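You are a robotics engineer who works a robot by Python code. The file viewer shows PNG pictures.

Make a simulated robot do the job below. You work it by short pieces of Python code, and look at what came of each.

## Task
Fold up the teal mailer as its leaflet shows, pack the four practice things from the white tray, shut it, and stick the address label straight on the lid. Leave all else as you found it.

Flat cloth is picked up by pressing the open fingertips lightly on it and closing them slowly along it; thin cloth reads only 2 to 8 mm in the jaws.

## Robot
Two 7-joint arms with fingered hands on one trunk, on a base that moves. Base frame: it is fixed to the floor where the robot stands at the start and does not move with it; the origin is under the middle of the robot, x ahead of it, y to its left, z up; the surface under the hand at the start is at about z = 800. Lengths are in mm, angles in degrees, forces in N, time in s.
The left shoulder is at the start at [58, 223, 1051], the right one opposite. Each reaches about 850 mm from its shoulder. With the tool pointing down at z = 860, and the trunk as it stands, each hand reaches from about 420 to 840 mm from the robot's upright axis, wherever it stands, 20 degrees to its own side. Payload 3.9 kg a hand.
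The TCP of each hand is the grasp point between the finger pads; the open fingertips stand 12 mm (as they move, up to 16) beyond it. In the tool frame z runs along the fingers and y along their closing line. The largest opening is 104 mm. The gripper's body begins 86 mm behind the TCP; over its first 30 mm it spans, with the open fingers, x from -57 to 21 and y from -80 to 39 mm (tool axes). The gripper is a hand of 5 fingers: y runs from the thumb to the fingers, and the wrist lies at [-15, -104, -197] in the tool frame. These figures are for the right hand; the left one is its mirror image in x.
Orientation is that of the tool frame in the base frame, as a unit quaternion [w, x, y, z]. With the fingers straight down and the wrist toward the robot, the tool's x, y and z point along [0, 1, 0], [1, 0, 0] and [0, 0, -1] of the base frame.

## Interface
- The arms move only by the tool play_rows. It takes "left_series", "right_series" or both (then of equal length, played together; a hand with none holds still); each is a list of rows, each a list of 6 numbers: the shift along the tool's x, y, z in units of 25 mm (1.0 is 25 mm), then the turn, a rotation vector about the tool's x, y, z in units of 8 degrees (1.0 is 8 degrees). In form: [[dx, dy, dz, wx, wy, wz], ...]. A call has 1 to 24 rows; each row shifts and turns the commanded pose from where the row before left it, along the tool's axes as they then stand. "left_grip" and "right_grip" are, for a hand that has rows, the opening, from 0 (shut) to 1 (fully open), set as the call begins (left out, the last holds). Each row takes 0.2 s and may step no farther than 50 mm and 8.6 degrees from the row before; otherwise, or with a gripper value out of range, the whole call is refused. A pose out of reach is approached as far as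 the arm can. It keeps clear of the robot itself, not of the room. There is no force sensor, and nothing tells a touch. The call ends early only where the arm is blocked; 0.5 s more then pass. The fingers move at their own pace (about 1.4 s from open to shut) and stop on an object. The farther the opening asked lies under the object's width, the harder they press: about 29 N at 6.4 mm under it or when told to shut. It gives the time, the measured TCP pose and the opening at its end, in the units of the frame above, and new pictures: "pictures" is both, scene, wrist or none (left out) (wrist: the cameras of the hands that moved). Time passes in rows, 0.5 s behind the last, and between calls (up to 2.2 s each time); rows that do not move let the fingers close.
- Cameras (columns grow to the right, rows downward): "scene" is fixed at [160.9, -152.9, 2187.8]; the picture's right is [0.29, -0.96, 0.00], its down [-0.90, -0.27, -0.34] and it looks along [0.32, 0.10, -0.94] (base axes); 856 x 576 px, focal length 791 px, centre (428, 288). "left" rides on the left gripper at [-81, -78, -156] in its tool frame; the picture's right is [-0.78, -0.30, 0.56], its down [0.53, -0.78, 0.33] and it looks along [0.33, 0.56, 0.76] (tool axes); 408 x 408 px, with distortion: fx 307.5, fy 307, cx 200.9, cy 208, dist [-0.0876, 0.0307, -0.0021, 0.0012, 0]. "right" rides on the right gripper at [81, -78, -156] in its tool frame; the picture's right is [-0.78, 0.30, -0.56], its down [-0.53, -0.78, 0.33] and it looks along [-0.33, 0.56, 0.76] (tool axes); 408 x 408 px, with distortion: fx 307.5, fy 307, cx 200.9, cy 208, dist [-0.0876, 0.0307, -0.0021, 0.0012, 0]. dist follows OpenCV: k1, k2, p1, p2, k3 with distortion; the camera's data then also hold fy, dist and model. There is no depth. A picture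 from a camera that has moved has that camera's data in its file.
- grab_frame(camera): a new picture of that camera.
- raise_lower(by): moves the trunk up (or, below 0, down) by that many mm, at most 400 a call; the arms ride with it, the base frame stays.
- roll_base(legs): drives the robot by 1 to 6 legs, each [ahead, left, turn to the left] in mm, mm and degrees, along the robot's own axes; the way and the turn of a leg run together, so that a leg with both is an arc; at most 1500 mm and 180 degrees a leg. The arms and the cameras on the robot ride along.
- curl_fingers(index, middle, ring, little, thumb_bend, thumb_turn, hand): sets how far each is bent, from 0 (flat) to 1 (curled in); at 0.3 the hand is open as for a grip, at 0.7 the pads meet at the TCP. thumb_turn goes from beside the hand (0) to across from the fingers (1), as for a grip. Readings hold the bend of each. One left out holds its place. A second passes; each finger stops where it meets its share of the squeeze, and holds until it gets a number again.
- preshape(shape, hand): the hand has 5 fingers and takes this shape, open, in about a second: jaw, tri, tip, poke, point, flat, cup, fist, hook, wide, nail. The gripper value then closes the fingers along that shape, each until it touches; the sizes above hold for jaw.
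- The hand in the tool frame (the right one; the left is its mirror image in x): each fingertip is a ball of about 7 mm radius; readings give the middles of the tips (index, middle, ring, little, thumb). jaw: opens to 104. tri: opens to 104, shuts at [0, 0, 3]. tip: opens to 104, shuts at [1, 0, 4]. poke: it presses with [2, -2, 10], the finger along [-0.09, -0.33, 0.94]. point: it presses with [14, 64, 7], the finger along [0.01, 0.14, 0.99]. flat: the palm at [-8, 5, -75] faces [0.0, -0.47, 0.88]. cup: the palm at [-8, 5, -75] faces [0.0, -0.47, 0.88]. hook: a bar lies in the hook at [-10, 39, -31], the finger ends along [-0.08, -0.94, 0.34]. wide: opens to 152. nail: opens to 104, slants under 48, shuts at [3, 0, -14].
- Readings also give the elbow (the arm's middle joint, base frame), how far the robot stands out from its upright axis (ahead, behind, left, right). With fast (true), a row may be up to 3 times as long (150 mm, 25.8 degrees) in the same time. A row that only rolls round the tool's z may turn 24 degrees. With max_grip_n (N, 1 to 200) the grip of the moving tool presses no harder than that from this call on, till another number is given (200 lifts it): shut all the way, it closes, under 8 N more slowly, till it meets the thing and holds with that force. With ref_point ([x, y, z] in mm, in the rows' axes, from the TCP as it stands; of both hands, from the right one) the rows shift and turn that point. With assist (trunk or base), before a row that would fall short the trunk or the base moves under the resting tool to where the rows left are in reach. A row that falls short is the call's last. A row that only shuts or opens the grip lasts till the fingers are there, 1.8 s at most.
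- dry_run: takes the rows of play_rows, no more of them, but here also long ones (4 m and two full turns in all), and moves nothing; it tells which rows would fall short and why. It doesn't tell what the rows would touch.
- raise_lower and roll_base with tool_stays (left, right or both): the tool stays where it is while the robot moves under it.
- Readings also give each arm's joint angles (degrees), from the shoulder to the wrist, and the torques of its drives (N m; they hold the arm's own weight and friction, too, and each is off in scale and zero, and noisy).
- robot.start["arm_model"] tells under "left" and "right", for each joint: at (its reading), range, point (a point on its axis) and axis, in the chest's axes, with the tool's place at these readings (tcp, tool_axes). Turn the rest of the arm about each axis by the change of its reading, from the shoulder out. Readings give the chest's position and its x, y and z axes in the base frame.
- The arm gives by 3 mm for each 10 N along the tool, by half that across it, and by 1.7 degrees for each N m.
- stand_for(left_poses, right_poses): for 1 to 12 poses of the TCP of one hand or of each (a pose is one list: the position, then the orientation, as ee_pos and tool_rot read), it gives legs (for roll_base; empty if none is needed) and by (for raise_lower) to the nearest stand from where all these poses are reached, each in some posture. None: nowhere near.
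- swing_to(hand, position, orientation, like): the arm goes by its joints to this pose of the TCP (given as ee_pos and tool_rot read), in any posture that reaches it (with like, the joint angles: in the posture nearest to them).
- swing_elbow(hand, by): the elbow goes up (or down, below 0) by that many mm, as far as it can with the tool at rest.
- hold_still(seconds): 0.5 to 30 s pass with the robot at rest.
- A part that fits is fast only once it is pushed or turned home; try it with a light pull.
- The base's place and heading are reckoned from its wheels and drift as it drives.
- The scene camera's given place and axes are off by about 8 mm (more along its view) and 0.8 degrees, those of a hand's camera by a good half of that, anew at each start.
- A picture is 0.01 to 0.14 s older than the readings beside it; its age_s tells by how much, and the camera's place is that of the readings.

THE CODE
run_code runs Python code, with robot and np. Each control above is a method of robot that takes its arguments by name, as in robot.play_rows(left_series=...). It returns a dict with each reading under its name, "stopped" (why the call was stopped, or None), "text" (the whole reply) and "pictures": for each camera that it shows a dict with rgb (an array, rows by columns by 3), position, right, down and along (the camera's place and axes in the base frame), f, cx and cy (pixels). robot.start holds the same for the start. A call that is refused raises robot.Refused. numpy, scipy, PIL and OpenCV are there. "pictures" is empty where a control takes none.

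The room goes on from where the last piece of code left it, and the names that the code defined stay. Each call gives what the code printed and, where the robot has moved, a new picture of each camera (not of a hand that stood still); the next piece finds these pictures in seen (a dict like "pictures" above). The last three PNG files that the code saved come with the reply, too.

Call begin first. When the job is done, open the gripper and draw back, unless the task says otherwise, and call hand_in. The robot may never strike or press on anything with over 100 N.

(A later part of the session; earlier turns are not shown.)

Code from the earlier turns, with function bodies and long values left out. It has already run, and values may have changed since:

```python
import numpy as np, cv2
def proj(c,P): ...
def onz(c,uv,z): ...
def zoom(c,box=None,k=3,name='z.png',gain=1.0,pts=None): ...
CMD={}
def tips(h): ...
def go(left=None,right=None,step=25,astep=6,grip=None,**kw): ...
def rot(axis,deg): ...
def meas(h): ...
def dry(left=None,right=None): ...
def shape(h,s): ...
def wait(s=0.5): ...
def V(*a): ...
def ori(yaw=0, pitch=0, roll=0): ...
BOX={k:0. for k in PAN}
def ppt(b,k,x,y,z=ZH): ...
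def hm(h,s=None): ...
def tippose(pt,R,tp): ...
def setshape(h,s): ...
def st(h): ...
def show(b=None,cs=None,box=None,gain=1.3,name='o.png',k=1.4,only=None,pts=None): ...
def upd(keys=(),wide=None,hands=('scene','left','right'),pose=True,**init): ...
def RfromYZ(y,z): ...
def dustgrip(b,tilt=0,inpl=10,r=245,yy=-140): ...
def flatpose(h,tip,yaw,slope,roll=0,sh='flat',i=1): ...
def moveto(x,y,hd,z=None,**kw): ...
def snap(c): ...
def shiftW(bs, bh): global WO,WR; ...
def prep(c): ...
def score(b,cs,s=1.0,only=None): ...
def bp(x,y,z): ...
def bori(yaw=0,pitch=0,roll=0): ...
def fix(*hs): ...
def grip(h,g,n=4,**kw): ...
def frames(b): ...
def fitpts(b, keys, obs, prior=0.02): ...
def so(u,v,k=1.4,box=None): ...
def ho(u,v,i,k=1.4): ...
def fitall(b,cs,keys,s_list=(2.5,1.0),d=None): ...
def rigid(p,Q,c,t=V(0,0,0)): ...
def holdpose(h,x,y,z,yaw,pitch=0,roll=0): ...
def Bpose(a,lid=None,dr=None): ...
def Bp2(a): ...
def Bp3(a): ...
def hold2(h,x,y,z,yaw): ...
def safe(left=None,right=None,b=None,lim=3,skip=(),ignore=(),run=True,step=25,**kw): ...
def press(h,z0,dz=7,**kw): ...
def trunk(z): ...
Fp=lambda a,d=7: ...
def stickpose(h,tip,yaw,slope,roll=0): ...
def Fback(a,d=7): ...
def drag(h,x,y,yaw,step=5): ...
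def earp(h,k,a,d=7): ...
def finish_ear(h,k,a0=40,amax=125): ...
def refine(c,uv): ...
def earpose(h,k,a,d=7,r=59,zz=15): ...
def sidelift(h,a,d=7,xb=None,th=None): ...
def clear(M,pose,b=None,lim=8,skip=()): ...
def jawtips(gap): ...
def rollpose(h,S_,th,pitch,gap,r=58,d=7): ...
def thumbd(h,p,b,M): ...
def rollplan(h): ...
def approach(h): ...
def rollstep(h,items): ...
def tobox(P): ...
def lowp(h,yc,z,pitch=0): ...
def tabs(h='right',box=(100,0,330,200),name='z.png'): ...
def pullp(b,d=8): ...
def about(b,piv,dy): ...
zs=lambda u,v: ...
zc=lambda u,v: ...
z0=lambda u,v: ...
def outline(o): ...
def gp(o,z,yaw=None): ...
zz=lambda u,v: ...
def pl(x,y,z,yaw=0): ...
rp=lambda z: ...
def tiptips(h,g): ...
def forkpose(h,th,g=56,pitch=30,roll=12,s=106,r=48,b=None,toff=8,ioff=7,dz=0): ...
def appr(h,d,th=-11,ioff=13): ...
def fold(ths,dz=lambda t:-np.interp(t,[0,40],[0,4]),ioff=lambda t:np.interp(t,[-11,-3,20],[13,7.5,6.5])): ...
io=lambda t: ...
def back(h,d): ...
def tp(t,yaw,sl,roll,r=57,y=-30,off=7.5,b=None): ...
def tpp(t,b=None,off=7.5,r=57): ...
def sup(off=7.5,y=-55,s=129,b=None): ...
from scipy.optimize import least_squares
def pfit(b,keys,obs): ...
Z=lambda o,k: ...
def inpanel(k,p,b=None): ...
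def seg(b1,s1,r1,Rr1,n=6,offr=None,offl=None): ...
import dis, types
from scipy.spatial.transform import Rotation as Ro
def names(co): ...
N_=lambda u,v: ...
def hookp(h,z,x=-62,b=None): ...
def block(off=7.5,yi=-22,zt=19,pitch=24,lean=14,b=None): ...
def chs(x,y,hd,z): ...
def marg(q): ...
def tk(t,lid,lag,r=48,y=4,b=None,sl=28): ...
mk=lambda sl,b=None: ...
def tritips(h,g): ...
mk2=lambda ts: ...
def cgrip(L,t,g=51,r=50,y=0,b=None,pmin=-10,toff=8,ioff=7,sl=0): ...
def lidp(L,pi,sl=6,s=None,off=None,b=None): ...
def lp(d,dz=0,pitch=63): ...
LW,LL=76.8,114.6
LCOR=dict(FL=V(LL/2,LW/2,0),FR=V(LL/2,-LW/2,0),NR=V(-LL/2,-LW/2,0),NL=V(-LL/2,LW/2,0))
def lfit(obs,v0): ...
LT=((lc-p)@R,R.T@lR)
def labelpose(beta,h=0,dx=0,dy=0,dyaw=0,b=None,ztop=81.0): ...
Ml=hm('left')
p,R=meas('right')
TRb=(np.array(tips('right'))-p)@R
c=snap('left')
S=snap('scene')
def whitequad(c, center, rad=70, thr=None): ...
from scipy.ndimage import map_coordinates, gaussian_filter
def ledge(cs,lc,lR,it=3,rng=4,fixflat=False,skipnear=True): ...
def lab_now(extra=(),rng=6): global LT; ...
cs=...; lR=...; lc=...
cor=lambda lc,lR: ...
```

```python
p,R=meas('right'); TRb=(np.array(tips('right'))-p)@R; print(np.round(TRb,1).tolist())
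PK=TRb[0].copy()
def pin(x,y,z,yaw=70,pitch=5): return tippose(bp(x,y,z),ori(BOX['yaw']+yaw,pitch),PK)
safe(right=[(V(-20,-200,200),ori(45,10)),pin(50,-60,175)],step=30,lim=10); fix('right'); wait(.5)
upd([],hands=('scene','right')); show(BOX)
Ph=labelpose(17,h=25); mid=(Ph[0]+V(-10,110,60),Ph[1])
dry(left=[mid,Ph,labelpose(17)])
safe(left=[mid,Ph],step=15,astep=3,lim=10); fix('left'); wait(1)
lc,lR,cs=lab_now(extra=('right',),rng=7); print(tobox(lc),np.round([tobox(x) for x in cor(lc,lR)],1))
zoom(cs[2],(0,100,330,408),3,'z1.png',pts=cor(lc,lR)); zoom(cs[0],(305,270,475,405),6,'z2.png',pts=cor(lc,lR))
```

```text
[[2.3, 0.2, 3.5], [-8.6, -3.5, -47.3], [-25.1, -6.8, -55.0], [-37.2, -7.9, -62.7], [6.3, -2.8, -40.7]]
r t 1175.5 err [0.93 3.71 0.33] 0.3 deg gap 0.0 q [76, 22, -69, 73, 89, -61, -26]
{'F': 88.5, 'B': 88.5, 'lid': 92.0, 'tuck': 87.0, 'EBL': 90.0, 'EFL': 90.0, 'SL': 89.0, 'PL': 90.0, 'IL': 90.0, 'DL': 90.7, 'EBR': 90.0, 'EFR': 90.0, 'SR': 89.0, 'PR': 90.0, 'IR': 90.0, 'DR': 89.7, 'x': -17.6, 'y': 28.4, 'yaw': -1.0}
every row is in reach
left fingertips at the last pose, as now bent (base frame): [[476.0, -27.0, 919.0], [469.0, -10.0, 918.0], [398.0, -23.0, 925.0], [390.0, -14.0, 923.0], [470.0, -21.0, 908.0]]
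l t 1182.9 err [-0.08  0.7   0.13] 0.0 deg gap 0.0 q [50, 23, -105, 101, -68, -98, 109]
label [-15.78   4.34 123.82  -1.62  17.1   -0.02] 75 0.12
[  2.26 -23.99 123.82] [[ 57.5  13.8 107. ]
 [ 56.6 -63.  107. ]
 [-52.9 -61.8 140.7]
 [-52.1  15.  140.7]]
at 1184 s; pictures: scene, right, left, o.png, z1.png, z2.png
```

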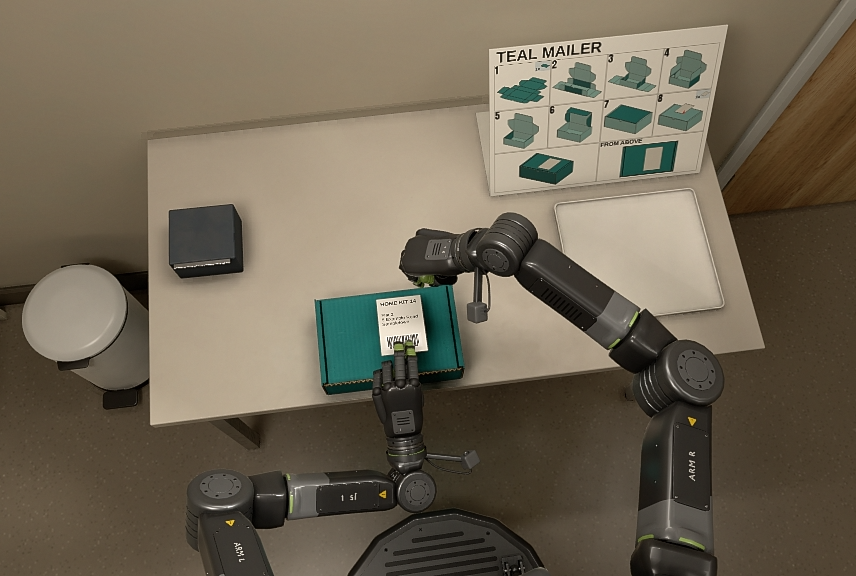

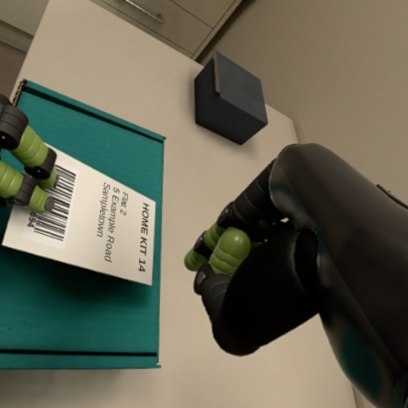

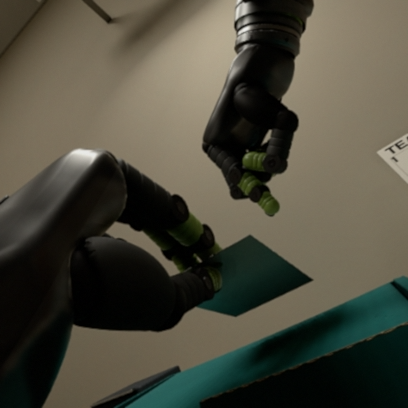

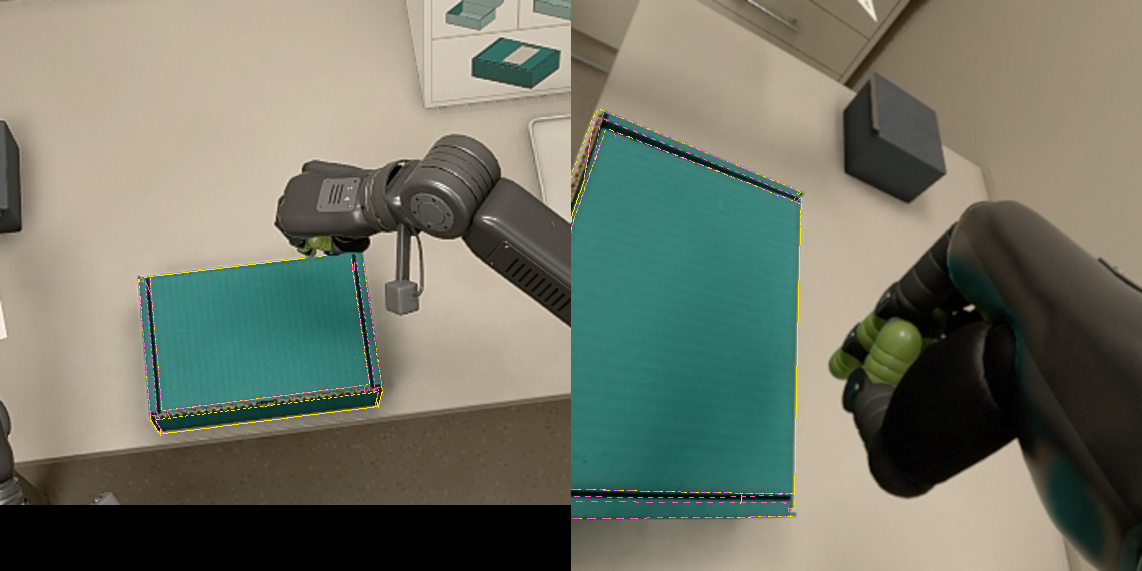

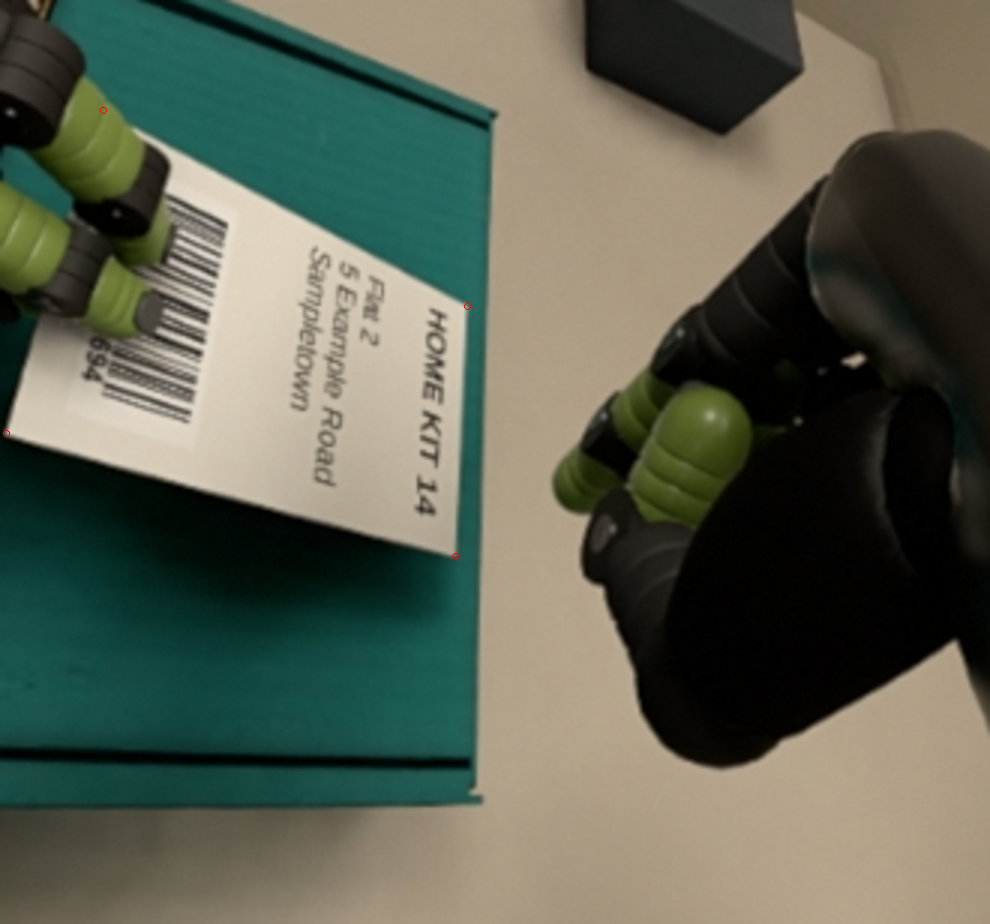

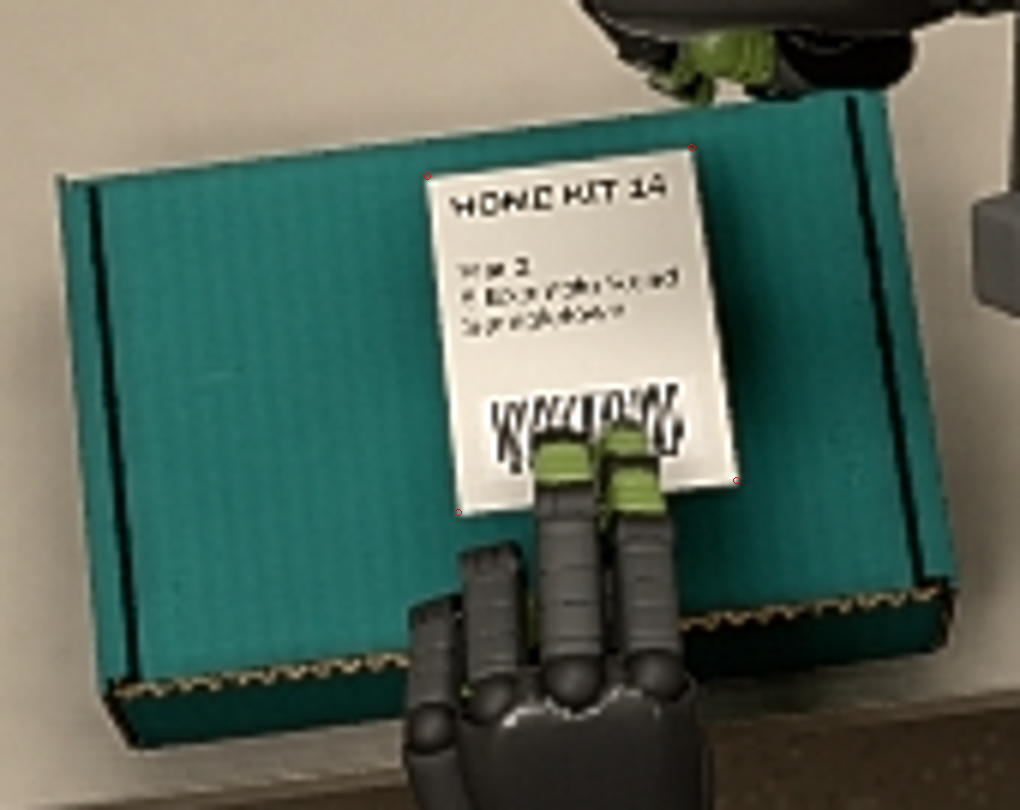

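```python
a3=Z((305,270),6); a1=Z((0,100),3); S=cs[0]; Cr=cs[2]
def ang(c,u,v,z=80.5): d=onz(c,v,z)-onz(c,u,z); return np.degrees(np.arctan2(d[1],d[0])), np.round(tobox(onz(c,u,z)),1), np.round(tobox(onz(c,v,z)),1)
print('L gap',ang(S,a3(135,672),a3(94,192))); print('R gap',ang(S,a3(921,578),a3(850,100))); print('back',ang(S,a3(845,97),a3(100,184))); print('front',ang(S,a3(940,593),a3(115,692)))
print('r: R gap',ang(Cr,a1(5,753),a1(465,764))); print('r: back',ang(Cr,a1(472,760),a1(490,130)))
go(left=[labelpose(17,h=15),labelpose(17,h=5)],step=4,astep=1); fix('left'); wait(.8)
lc,lR,cs=lab_now(extra=('right',),rng=4); print(tobox(lc),np.round([tobox(x) for x in cor(lc,lR)],1),BOX['yaw'])
```

```text
L gap (np.float64(-1.1845253670276243), array([-70.5, 112.5,  80.5]), array([ 74.5, 112. ,  80.5]))
R gap (np.float64(-0.8812491104513333), array([ -72. , -112.8,   80.5]), array([  74.6, -112.6,   80.5]))
back (np.float64(88.75452248864259), array([  75.7, -111.2,   80.5]), array([ 76.8, 110. ,  80.5]))
front (np.float64(88.65417210824346), array([ -77.1, -117.6,   80.5]), array([-75.5, 118.6,  80.5]))
r: R gap (np.float64(-1.2464156133269115), array([ -37.3, -112.8,   80.5]), array([  74.8, -113.3,   80.5]))
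r: back (np.float64(88.85305803871331), array([  77. , -112.2,   80.5]), array([ 77.6, 110.6,  80.5]))
Traceback (most recent call last):
  File "code189", line 5, in <module>
    go(left=[labelpose(17,h=15),labelpose(17,h=5)],step=4,astep=1); fix('left'); wait(.8)
    ~~^^^^^^^^^^^^^^^^^^^^^^^^^^^^^^^^^^^^^^^^^^^^^^^^^^^^^^^^^^^^
TypeError: ang() missing 1 required positional argument: 'v'
at 1184 s; pictures: none, as the robot has not moved
```

```python
edgeang=ang
for n,f in list(globals().items()):
    if isinstance(f,types.FunctionType) and f.__globals__ is globals() and 'ang' in names(f.__code__) :
        ins=[(i.opname,i.argrepr) for i in dis.get_instructions(f)]
        for k,x in enumerate(ins):
            if x[1].startswith('ang '): print(n,ins[max(0,k-3):k+16])
```

```text
plan [('LOAD_GLOBAL', 'int + NULL'), ('LOAD_GLOBAL', 'np'), ('LOAD_ATTR', 'ceil + NULL|self'), ('LOAD_GLOBAL', 'ang + NULL'), ('LOAD_FAST_LOAD_FAST', 'cur, h'), ('BINARY_SUBSCR', ''), ('LOAD_CONST', '1'), ('BINARY_SUBSCR', ''), ('LOAD_FAST_LOAD_FAST', 'W, h'), ('BINARY_SUBSCR', ''), ('LOAD_FAST', 'i'), ('BINARY_SUBSCR', ''), ('LOAD_CONST', '1'), ('BINARY_SUBSCR', ''), ('CALL', ''), ('LOAD_FAST', 'astep'), ('BINARY_OP', '/'), ('LOAD_CONST', '1e-06'), ('BINARY_OP', '-')]
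play [('BINARY_SUBSCR', ''), ('BINARY_OP', '-'), ('LOAD_CONST', "'%.1f deg'"), ('LOAD_GLOBAL', 'ang + NULL'), ('LOAD_FAST', 'R'), ('LOAD_GLOBAL', 'CMD'), ('LOAD_FAST', 'h'), ('BINARY_SUBSCR', ''), ('LOAD_CONST', '1'), ('BINARY_SUBSCR', ''), ('CALL', ''), ('BINARY_OP', '%'), ('LOAD_CONST', "'gap'"), ('LOAD_FAST', 'r'), ('LOAD_ATTR', 'get + NULL|self'), ('LOAD_FAST', 'h'), ('LOAD_CONST', "'_finger_gap'"), ('BINARY_OP', '+'), ('CALL', '')]
at 1184 s; pictures: none, as the robot has not moved
```

```python
def ang(Ra,Rb): return float(np.degrees(np.linalg.norm(Ro.from_matrix(np.asarray(Ra).T@np.asarray(Rb)).as_rotvec())))
BOX.update(yaw=-1.15)
go(left=[labelpose(17,h=15),labelpose(17,h=5)],step=4,astep=1); fix('left'); wait(.8)
lc,lR,cs=lab_now(extra=('right',),rng=4); print(tobox(lc),np.round([tobox(x) for x in cor(lc,lR)],1),BOX['yaw'])
zoom(cs[1],(160,190,408,408),4,'z1.png',gain=1.6,pts=cor(lc,lR))
```

```text
l t 1186.1 err [-2.11 -1.5  -2.16] 0.2 deg gap 0.0 q [49, 21, -106, 97, -69, -99, 112]
label [-14.22   8.56 103.66  -1.06  16.72  -0.02] 75 0.11
[  3.81 -19.73 103.66] [[ 58.6  18.8  87.2]
 [ 58.7 -58.   87.2]
 [-51.  -58.2 120.2]
 [-51.1  18.6 120.1]] -1.15
at 1187 s; pictures: scene, left, z1.png
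```

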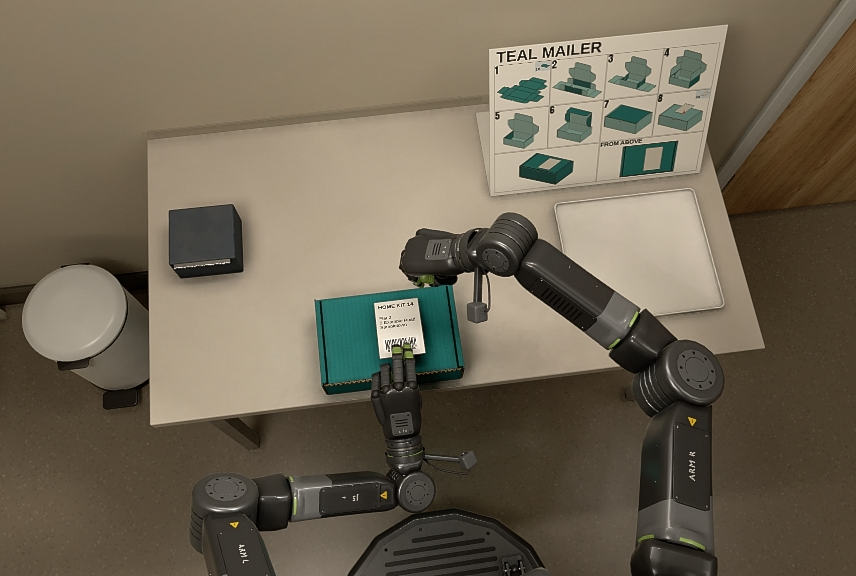

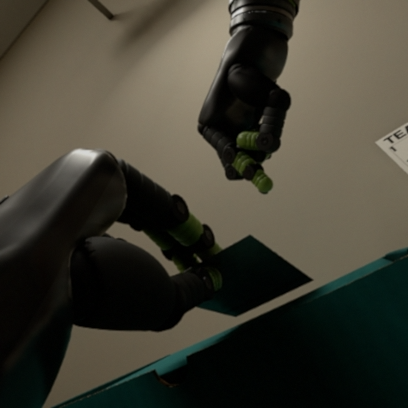

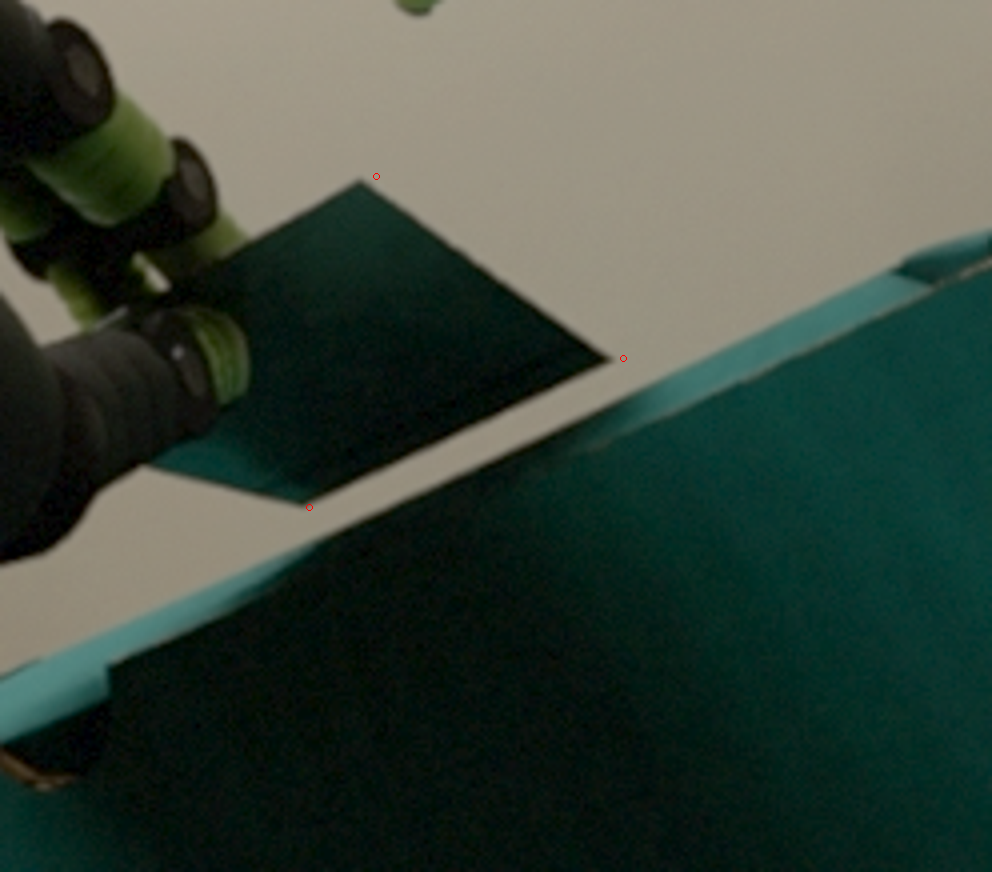

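```python
p,R=CMD['left']; go(left=[(p+V(0,0,-7.5),R)],step=1.5); wait(.8); st('left')
lc,lR,cs=lab_now(extra=('right',),rng=4); print(tobox(lc),np.round([tobox(x) for x in cor(lc,lR)],1),BOX['yaw'])
zoom(cs[1],(160,190,408,408),4,'z1.png',gain=1.6,pts=cor(lc,lR)); zoom(cs[2],(0,100,330,408),3,'z2.png',pts=cor(lc,lR))
print(clear(hm('left'),meas('left'),BOX,lim=8))
```

```text
l t 1188.7 err [0.5  0.04 0.64] 0.4 deg gap 0.0 q [48, 21, -106, 95, -70, -99, 113]
l err [0.63 0.09 0.74] tips [[-56.0, -1.0, 115.0], [-60.7, 6.9, 104.0]] tq [11.72, 0.24, 4.67, 2.67, -0.87, -0.31, -0.1]
label [-14.4    7.27  96.41  -1.01  16.8    0.08] 77 0.1
[  3.65 -21.02  96.41] [[ 58.4  17.5  79.9]
 [ 58.6 -59.3  79.8]
 [-51.1 -59.6 112.9]
 [-51.3  17.2 113. ]] -1.15
{'F:thumb2': 3.3, 'lid:thumb2': 6.2, 'lid:thumb3': 7.7, 'tuck:thumb2': 6.2}
at 1189 s; pictures: scene, left, z1.png, z2.png
```

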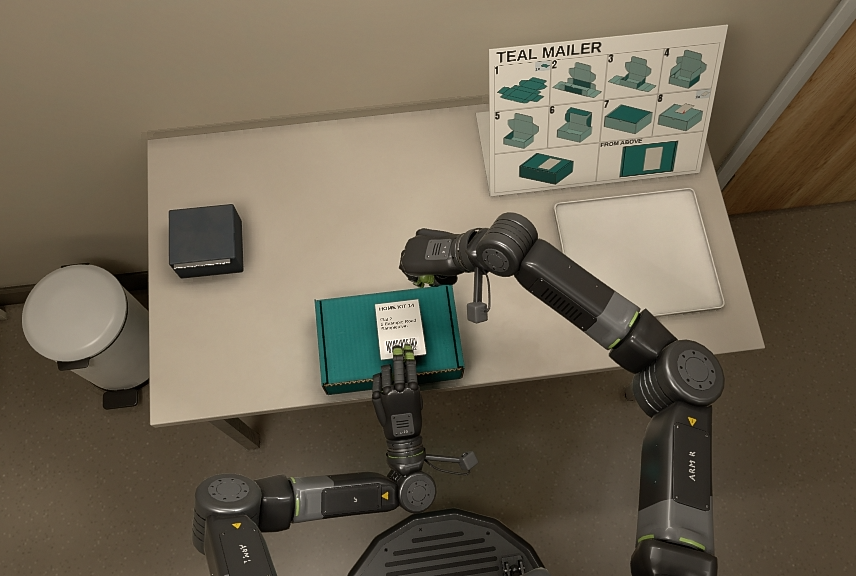

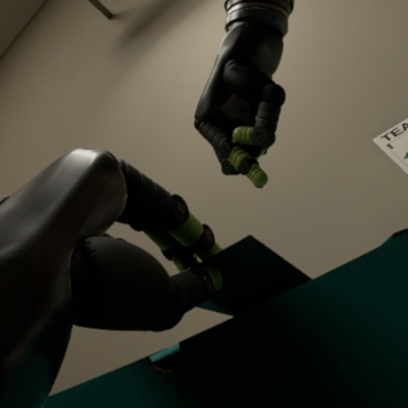

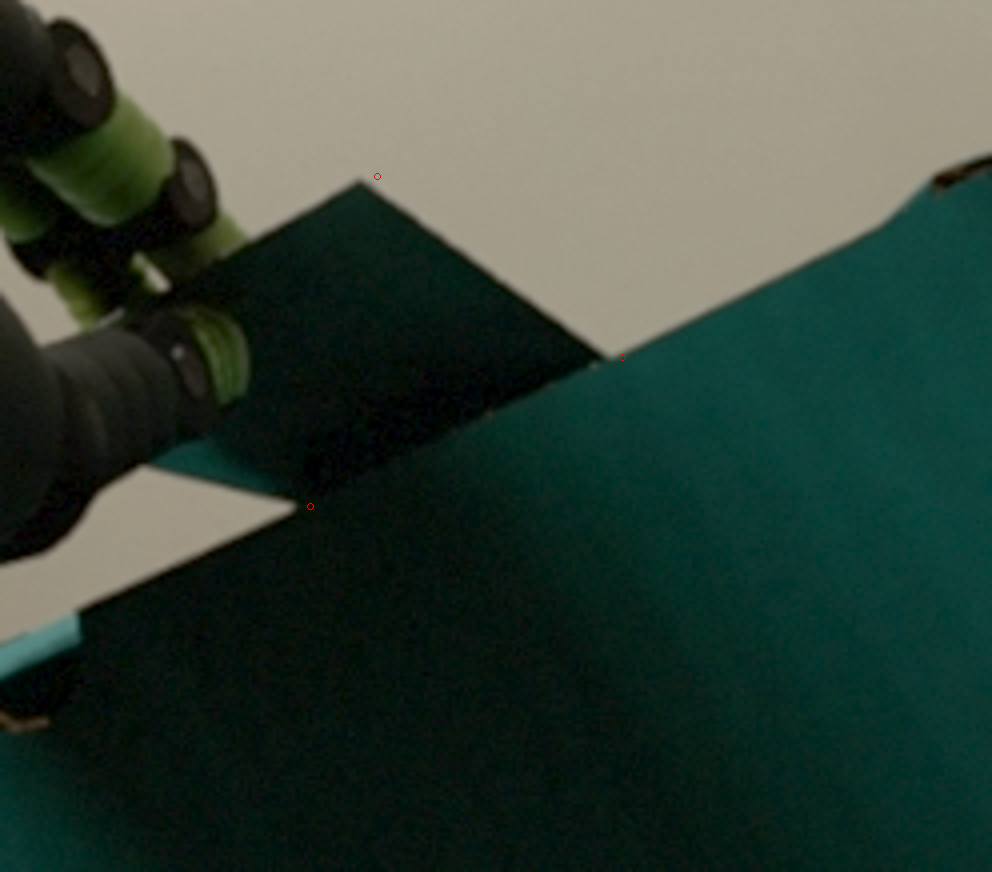

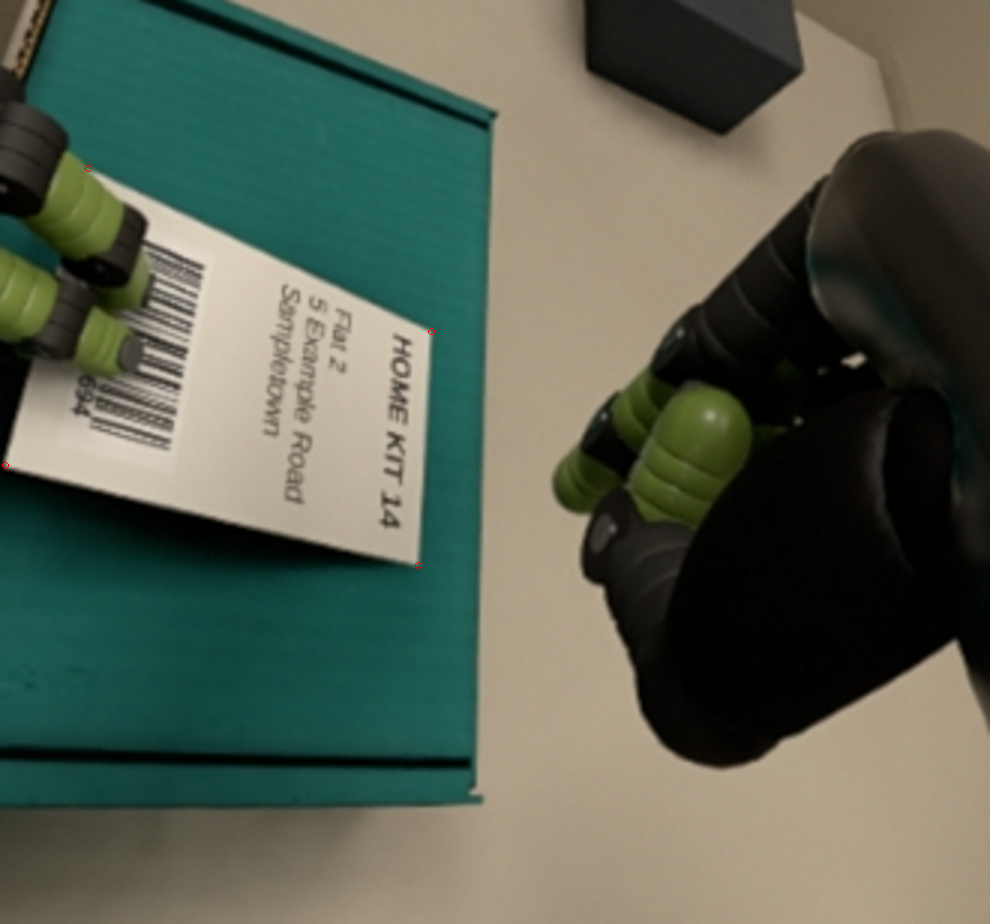

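```python
safe(right=[pin(52,-21,125),pin(52,-21,99)],step=15,lim=3); fix('right'); st('right')
c=snap('right'); zoom(c,(60,150,300,380),4,'z1.png',pts=cor(lc,lR))
print(tobox(np.array(tips('right'))[0]))
```

```text
r t 1191.3 err [-1.3  -1.96  0.13] 0.4 deg gap 0.0 q [70, 17, -72, 68, 85, -53, -28]
r err [0.96 0.96 1.33] tips [[34.9, 7.3, 100.3], [28.7, 2.1, 144.1]] tq [17.49, -0.99, 6.28, 2.83, 0.33, 0.66, -0.07]
[ 52.93 -20.02 100.33]
at 1193 s; pictures: scene, right, z1.png
```

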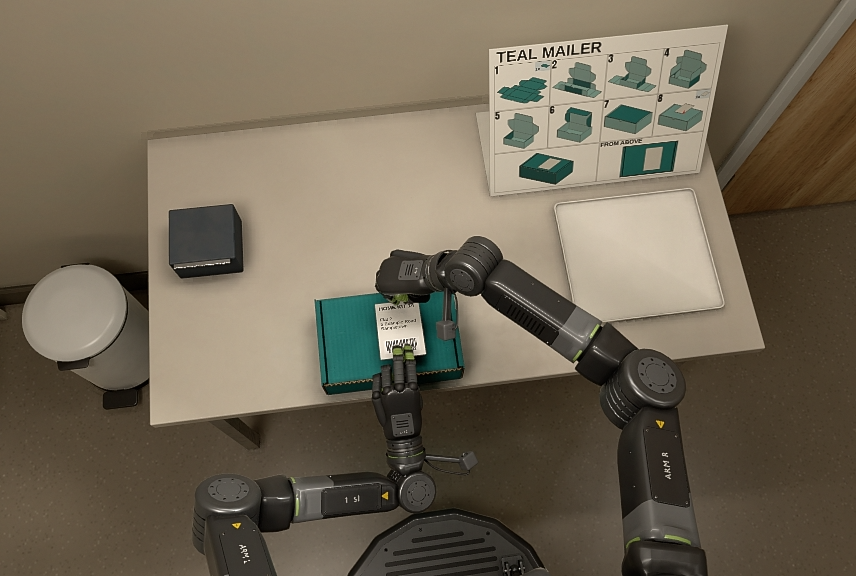

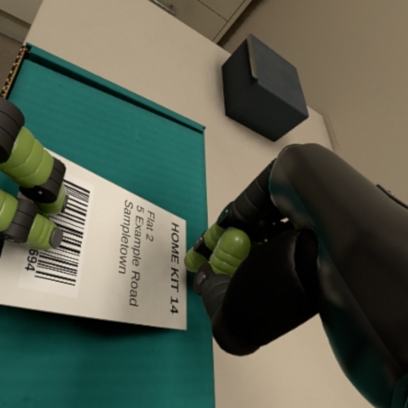

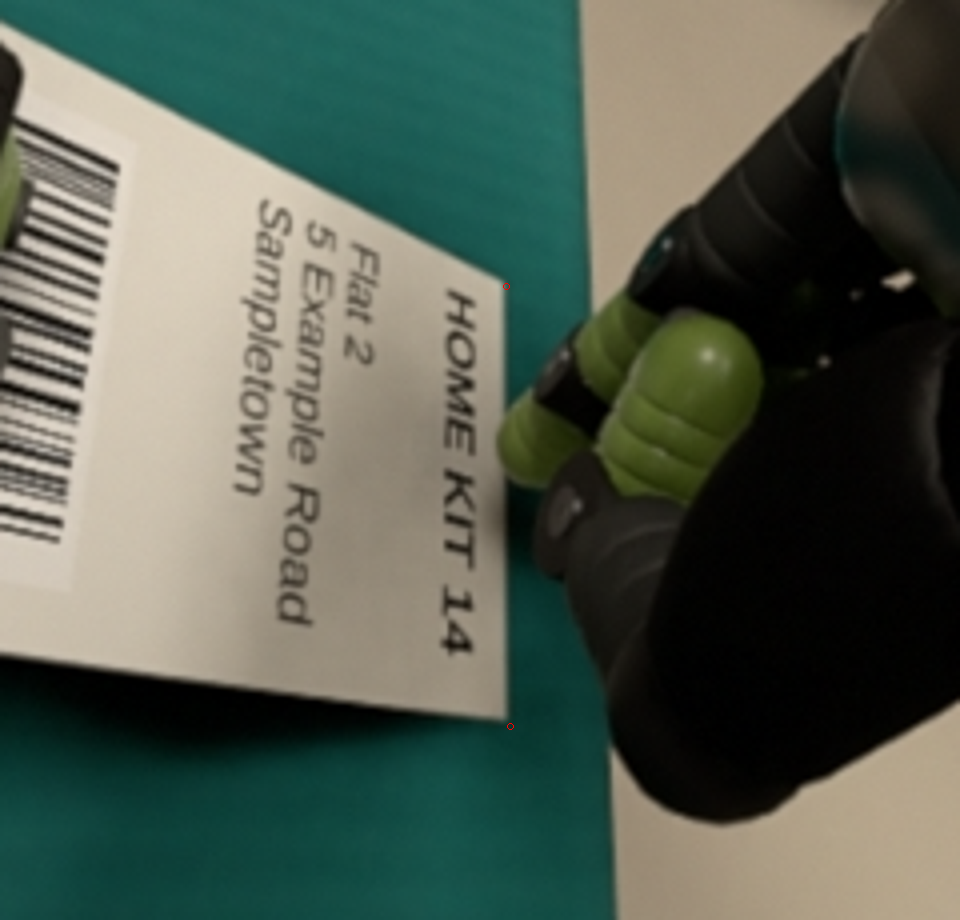

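```python
go(right=[pin(49.5,-21.5,95),pin(49.5,-21.5,88),pin(49.5,-21.5,85)],step=2.5); wait(.5); st('right'); st('left')
print(tobox(np.array(tips('right'))[0]))
lc,lR,cs=lab_now(extra=('right',),rng=4); print(tobox(lc),np.round([tobox(x) for x in cor(lc,lR)],1),BOX['yaw'])
zoom(cs[1],(160,190,408,408),4,'z1.png',gain=1.6,pts=cor(lc,lR))
```

```text
r t 1194.4 err [ 1.   -0.08  4.33] 0.5 deg gap 0.0 q [69, 16, -72, 66, 86, -53, -30]
r err [ 1.09 -0.12  3.93] tips [[31.9, 3.9, 89.4], [26.2, 0.6, 132.7]] tq [13.23, -0.12, 2.89, 1.38, -0.39, 0.05, -0.19]
l err [0.58 0.22 0.54] tips [[-56.0, -0.8, 114.8], [-60.8, 7.1, 103.8]] tq [12.07, -0.36, 4.73, 3.15, -1.04, -0.37, -0.08]
[ 50.03 -23.46  89.35]
label [-15.27   7.75  95.37  -0.85  16.83   0.82] 50 0.06
[  2.77 -20.56  95.37] [[ 57.6  18.1  79.3]
 [ 57.7 -58.7  78.3]
 [-52.  -59.2 111.4]
 [-52.1  17.5 112.5]] -1.15
at 1195 s; pictures: scene, right, z1.png
```

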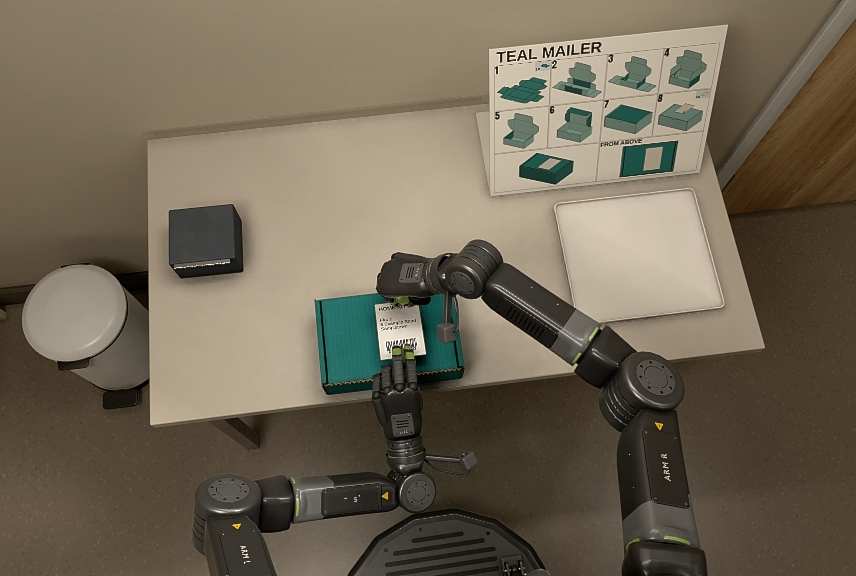

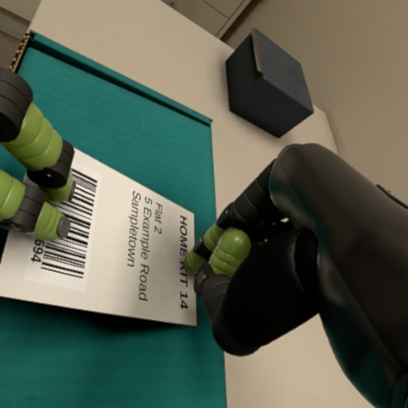

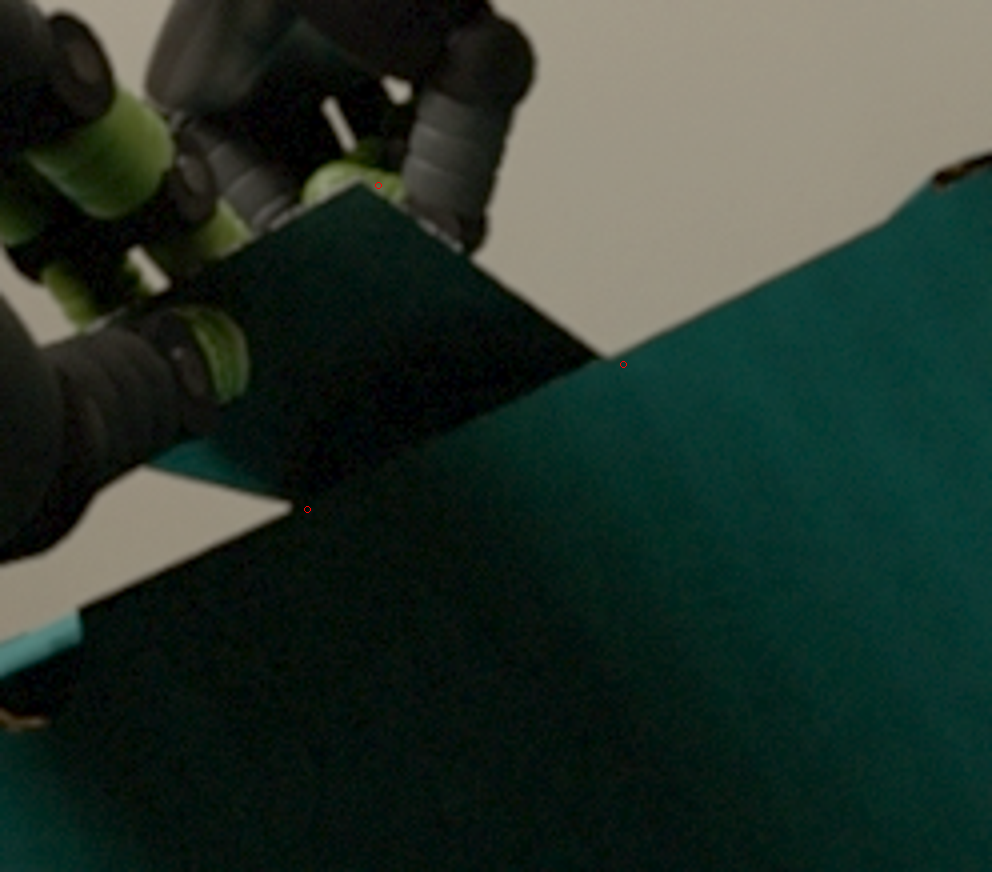

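```python
import inspect
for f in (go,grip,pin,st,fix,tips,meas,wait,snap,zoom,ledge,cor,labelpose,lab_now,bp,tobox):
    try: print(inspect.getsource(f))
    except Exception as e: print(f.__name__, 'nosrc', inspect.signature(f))
print(CMD)
print(BOX)
st('left'); st('right')
print(lc,lR)
```

```text
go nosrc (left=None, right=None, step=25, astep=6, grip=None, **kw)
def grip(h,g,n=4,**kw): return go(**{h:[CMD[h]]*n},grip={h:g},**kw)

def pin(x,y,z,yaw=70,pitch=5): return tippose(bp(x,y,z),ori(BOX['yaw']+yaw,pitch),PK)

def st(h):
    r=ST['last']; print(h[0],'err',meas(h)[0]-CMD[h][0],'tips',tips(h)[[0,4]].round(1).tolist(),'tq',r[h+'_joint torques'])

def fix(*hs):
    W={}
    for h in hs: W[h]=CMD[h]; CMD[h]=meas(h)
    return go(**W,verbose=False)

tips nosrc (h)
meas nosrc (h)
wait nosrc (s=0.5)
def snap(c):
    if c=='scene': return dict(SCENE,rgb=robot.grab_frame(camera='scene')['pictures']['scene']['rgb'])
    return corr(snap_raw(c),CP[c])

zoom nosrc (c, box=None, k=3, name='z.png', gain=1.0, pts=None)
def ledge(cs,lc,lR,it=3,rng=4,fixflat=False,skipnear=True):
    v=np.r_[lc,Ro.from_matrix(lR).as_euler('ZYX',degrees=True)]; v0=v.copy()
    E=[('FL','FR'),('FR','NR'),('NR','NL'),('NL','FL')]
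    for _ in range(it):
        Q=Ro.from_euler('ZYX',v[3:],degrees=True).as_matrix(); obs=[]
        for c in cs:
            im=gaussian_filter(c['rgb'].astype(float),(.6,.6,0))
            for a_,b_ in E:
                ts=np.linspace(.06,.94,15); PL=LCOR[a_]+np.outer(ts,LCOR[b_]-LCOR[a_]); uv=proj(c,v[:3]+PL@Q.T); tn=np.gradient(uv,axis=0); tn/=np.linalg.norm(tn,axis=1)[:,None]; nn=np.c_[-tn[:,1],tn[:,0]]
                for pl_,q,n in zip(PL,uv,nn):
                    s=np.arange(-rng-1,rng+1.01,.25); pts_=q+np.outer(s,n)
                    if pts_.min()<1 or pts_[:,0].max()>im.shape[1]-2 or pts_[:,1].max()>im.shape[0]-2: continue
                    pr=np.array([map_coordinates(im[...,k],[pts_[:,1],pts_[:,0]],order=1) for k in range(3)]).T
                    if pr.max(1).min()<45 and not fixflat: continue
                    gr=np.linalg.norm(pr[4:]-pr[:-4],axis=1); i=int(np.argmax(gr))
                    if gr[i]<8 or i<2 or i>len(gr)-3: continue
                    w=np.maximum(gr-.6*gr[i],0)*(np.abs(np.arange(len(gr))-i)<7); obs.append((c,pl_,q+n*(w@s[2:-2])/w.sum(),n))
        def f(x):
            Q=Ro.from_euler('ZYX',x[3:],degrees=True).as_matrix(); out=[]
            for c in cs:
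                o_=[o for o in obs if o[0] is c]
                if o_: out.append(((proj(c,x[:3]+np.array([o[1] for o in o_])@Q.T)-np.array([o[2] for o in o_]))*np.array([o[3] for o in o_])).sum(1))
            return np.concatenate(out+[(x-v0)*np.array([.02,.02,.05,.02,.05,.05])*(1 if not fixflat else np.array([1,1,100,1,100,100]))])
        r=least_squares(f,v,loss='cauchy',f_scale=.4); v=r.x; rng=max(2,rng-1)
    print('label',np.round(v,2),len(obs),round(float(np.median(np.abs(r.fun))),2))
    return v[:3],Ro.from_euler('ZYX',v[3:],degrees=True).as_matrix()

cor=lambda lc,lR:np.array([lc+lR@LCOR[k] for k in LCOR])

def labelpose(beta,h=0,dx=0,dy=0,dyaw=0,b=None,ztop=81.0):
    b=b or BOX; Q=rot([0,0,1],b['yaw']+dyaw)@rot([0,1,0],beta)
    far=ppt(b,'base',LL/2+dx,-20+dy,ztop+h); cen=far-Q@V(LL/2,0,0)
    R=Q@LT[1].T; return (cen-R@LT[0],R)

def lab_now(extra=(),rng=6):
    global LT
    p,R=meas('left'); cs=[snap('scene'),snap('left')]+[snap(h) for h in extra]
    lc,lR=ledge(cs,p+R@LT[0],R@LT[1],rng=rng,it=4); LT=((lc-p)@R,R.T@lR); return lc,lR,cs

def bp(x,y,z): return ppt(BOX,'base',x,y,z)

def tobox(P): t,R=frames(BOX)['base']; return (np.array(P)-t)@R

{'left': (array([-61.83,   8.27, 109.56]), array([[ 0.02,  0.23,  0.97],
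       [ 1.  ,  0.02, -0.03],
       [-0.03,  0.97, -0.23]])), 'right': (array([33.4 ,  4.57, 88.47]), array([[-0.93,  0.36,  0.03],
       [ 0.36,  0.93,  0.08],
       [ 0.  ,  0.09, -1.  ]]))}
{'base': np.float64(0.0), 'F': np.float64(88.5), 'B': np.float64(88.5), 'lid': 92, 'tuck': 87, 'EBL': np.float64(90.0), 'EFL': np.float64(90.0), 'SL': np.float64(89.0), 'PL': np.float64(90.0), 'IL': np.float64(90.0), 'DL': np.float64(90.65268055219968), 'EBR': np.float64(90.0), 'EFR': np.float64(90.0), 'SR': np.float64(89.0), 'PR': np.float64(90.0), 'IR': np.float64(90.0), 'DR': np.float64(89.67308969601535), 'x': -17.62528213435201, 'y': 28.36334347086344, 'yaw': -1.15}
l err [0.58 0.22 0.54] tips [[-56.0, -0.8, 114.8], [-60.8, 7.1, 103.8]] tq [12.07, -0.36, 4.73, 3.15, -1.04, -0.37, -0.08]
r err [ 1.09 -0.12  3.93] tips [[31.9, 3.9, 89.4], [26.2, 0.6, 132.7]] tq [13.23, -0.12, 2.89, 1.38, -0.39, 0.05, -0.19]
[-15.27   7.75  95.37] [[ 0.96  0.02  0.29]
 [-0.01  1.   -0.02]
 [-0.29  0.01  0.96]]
at 1195 s; pictures: none, as the robot has not moved
```

```python
from PIL import Image
cs={k:snap(k) for k in ('scene','left','right')}
uv=proj(cs['scene'],np.array([bp(0,0,80)]))[0]
print(uv)
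zoom(cs['scene'],(int(uv[0]-110),int(uv[1]-80),int(uv[0]+110),int(uv[1]+80)),4,'a.png')
zoom(cs['left'],None,2,'b.png'); zoom(cs['right'],None,2,'c.png')
print(tips('left'), tobox(tips('left')))
print(tobox(cor(lc,lR)))
```

```text
[388.   334.01]
[[ -56.03   -0.83  114.79]
 [ -56.9    17.39  114.22]
 [-126.2    36.34  119.85]
 [-129.03   46.79  118.28]
 [ -60.79    7.06  103.77]] [[ -37.81  -29.96  114.79]
 [ -39.04  -11.75  114.22]
 [-108.72    5.8   119.85]
 [-111.75   16.19  118.28]
 [ -42.73  -22.16  103.77]]
[[ 57.57  18.12  79.31]
 [ 57.66 -58.67  78.26]
 [-52.03 -59.25 111.43]
 [-52.12  17.54 112.48]]
at 1195 s; pictures: a.png, b.png, c.png
```

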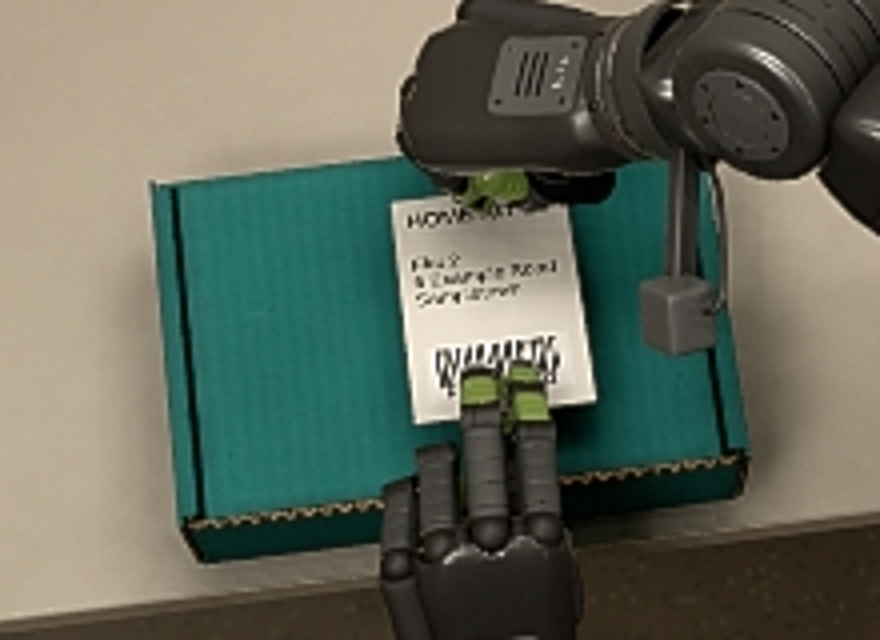

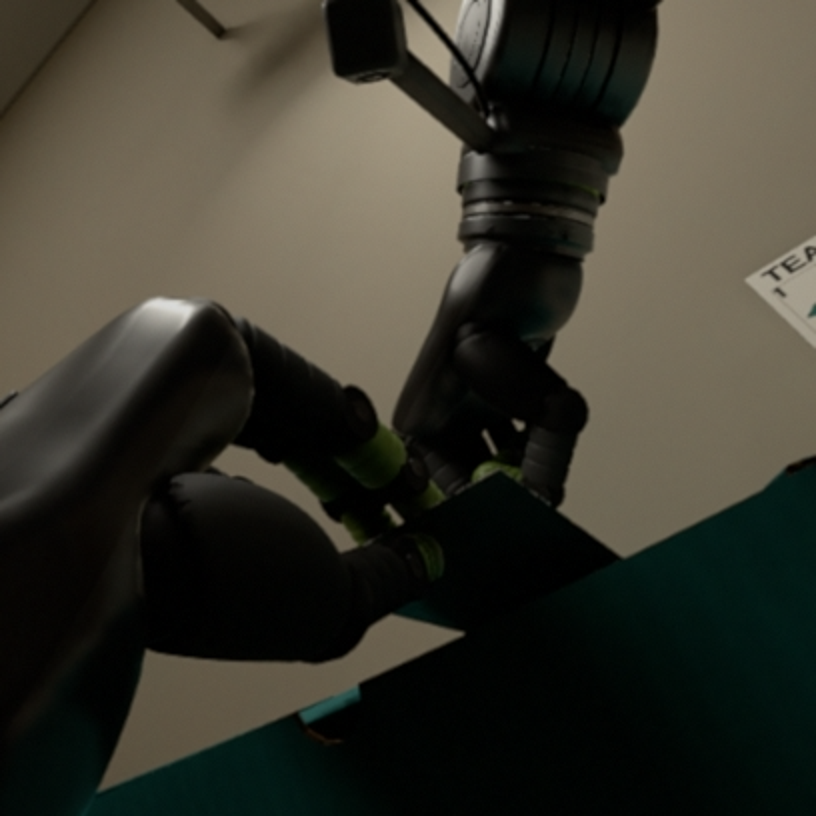

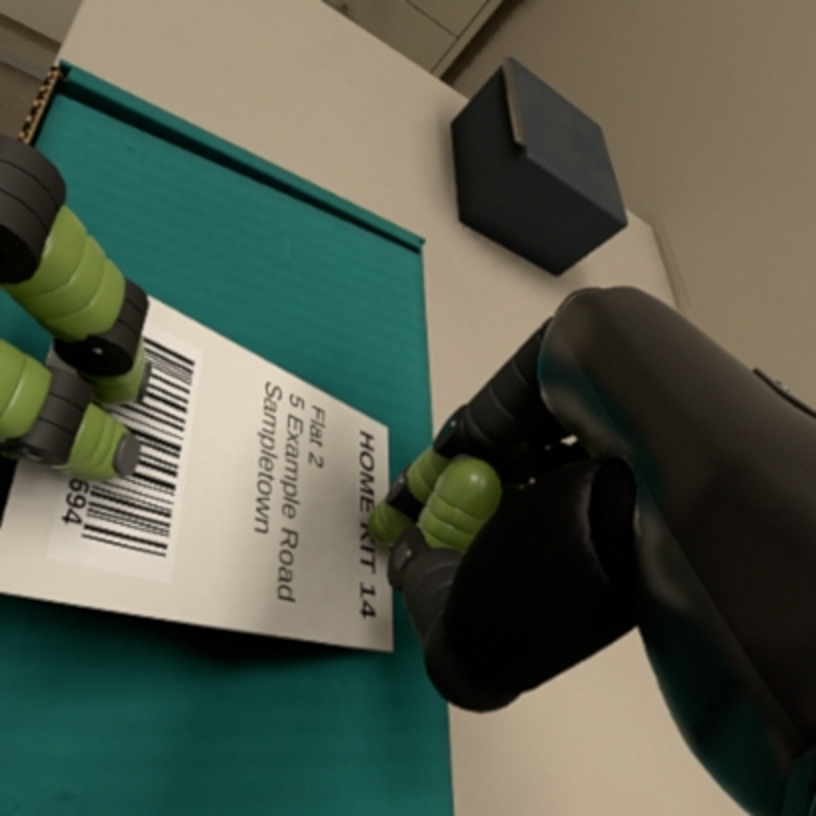

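```python
p,R=CMD['left']
go(left=[(p+V(0,0,2),R),(p+V(0,0,4),R),(p+V(0,0,5),R),(p+V(0,0,5),R),(p+V(0,0,5),R)],grip={'left':0.11})
st('left'); st('right')
print(tobox(tips('left')))
cs={k:snap(k) for k in ('scene','left','right')}
zoom(cs['scene'],(278,254,498,414),4,'a.png')
zoom(cs['left'],None,2,'b.png',gain=1.8); zoom(cs['right'],None,2,'c.png')
```

```text
l t 1196.4 err [1.52 0.33 2.74] 0.4 deg gap 14.8 q [49, 21, -106, 96, -69, -98, 112]
l err [1.52 0.33 2.74] tips [[-54.1, -0.4, 128.3], [-61.3, 7.8, 100.9]] tq [11.45, -0.55, 4.65, 2.88, -0.97, -0.39, -0.09]
r err [ 1.91 -1.18  4.93] tips [[34.5, 5.8, 90.9], [27.0, -0.4, 133.7]] tq [13.16, -0.88, 2.89, 1.54, 0.04, -0.42, -0.12]
[[ -35.92  -29.52  128.34]
 [ -35.27  -12.12  128.17]
 [ -99.94    5.16  122.63]
 [-105.8    16.8   122.17]
 [ -43.24  -21.44  100.92]]
at 1196 s; pictures: scene, left, a.png, b.png, c.png
```

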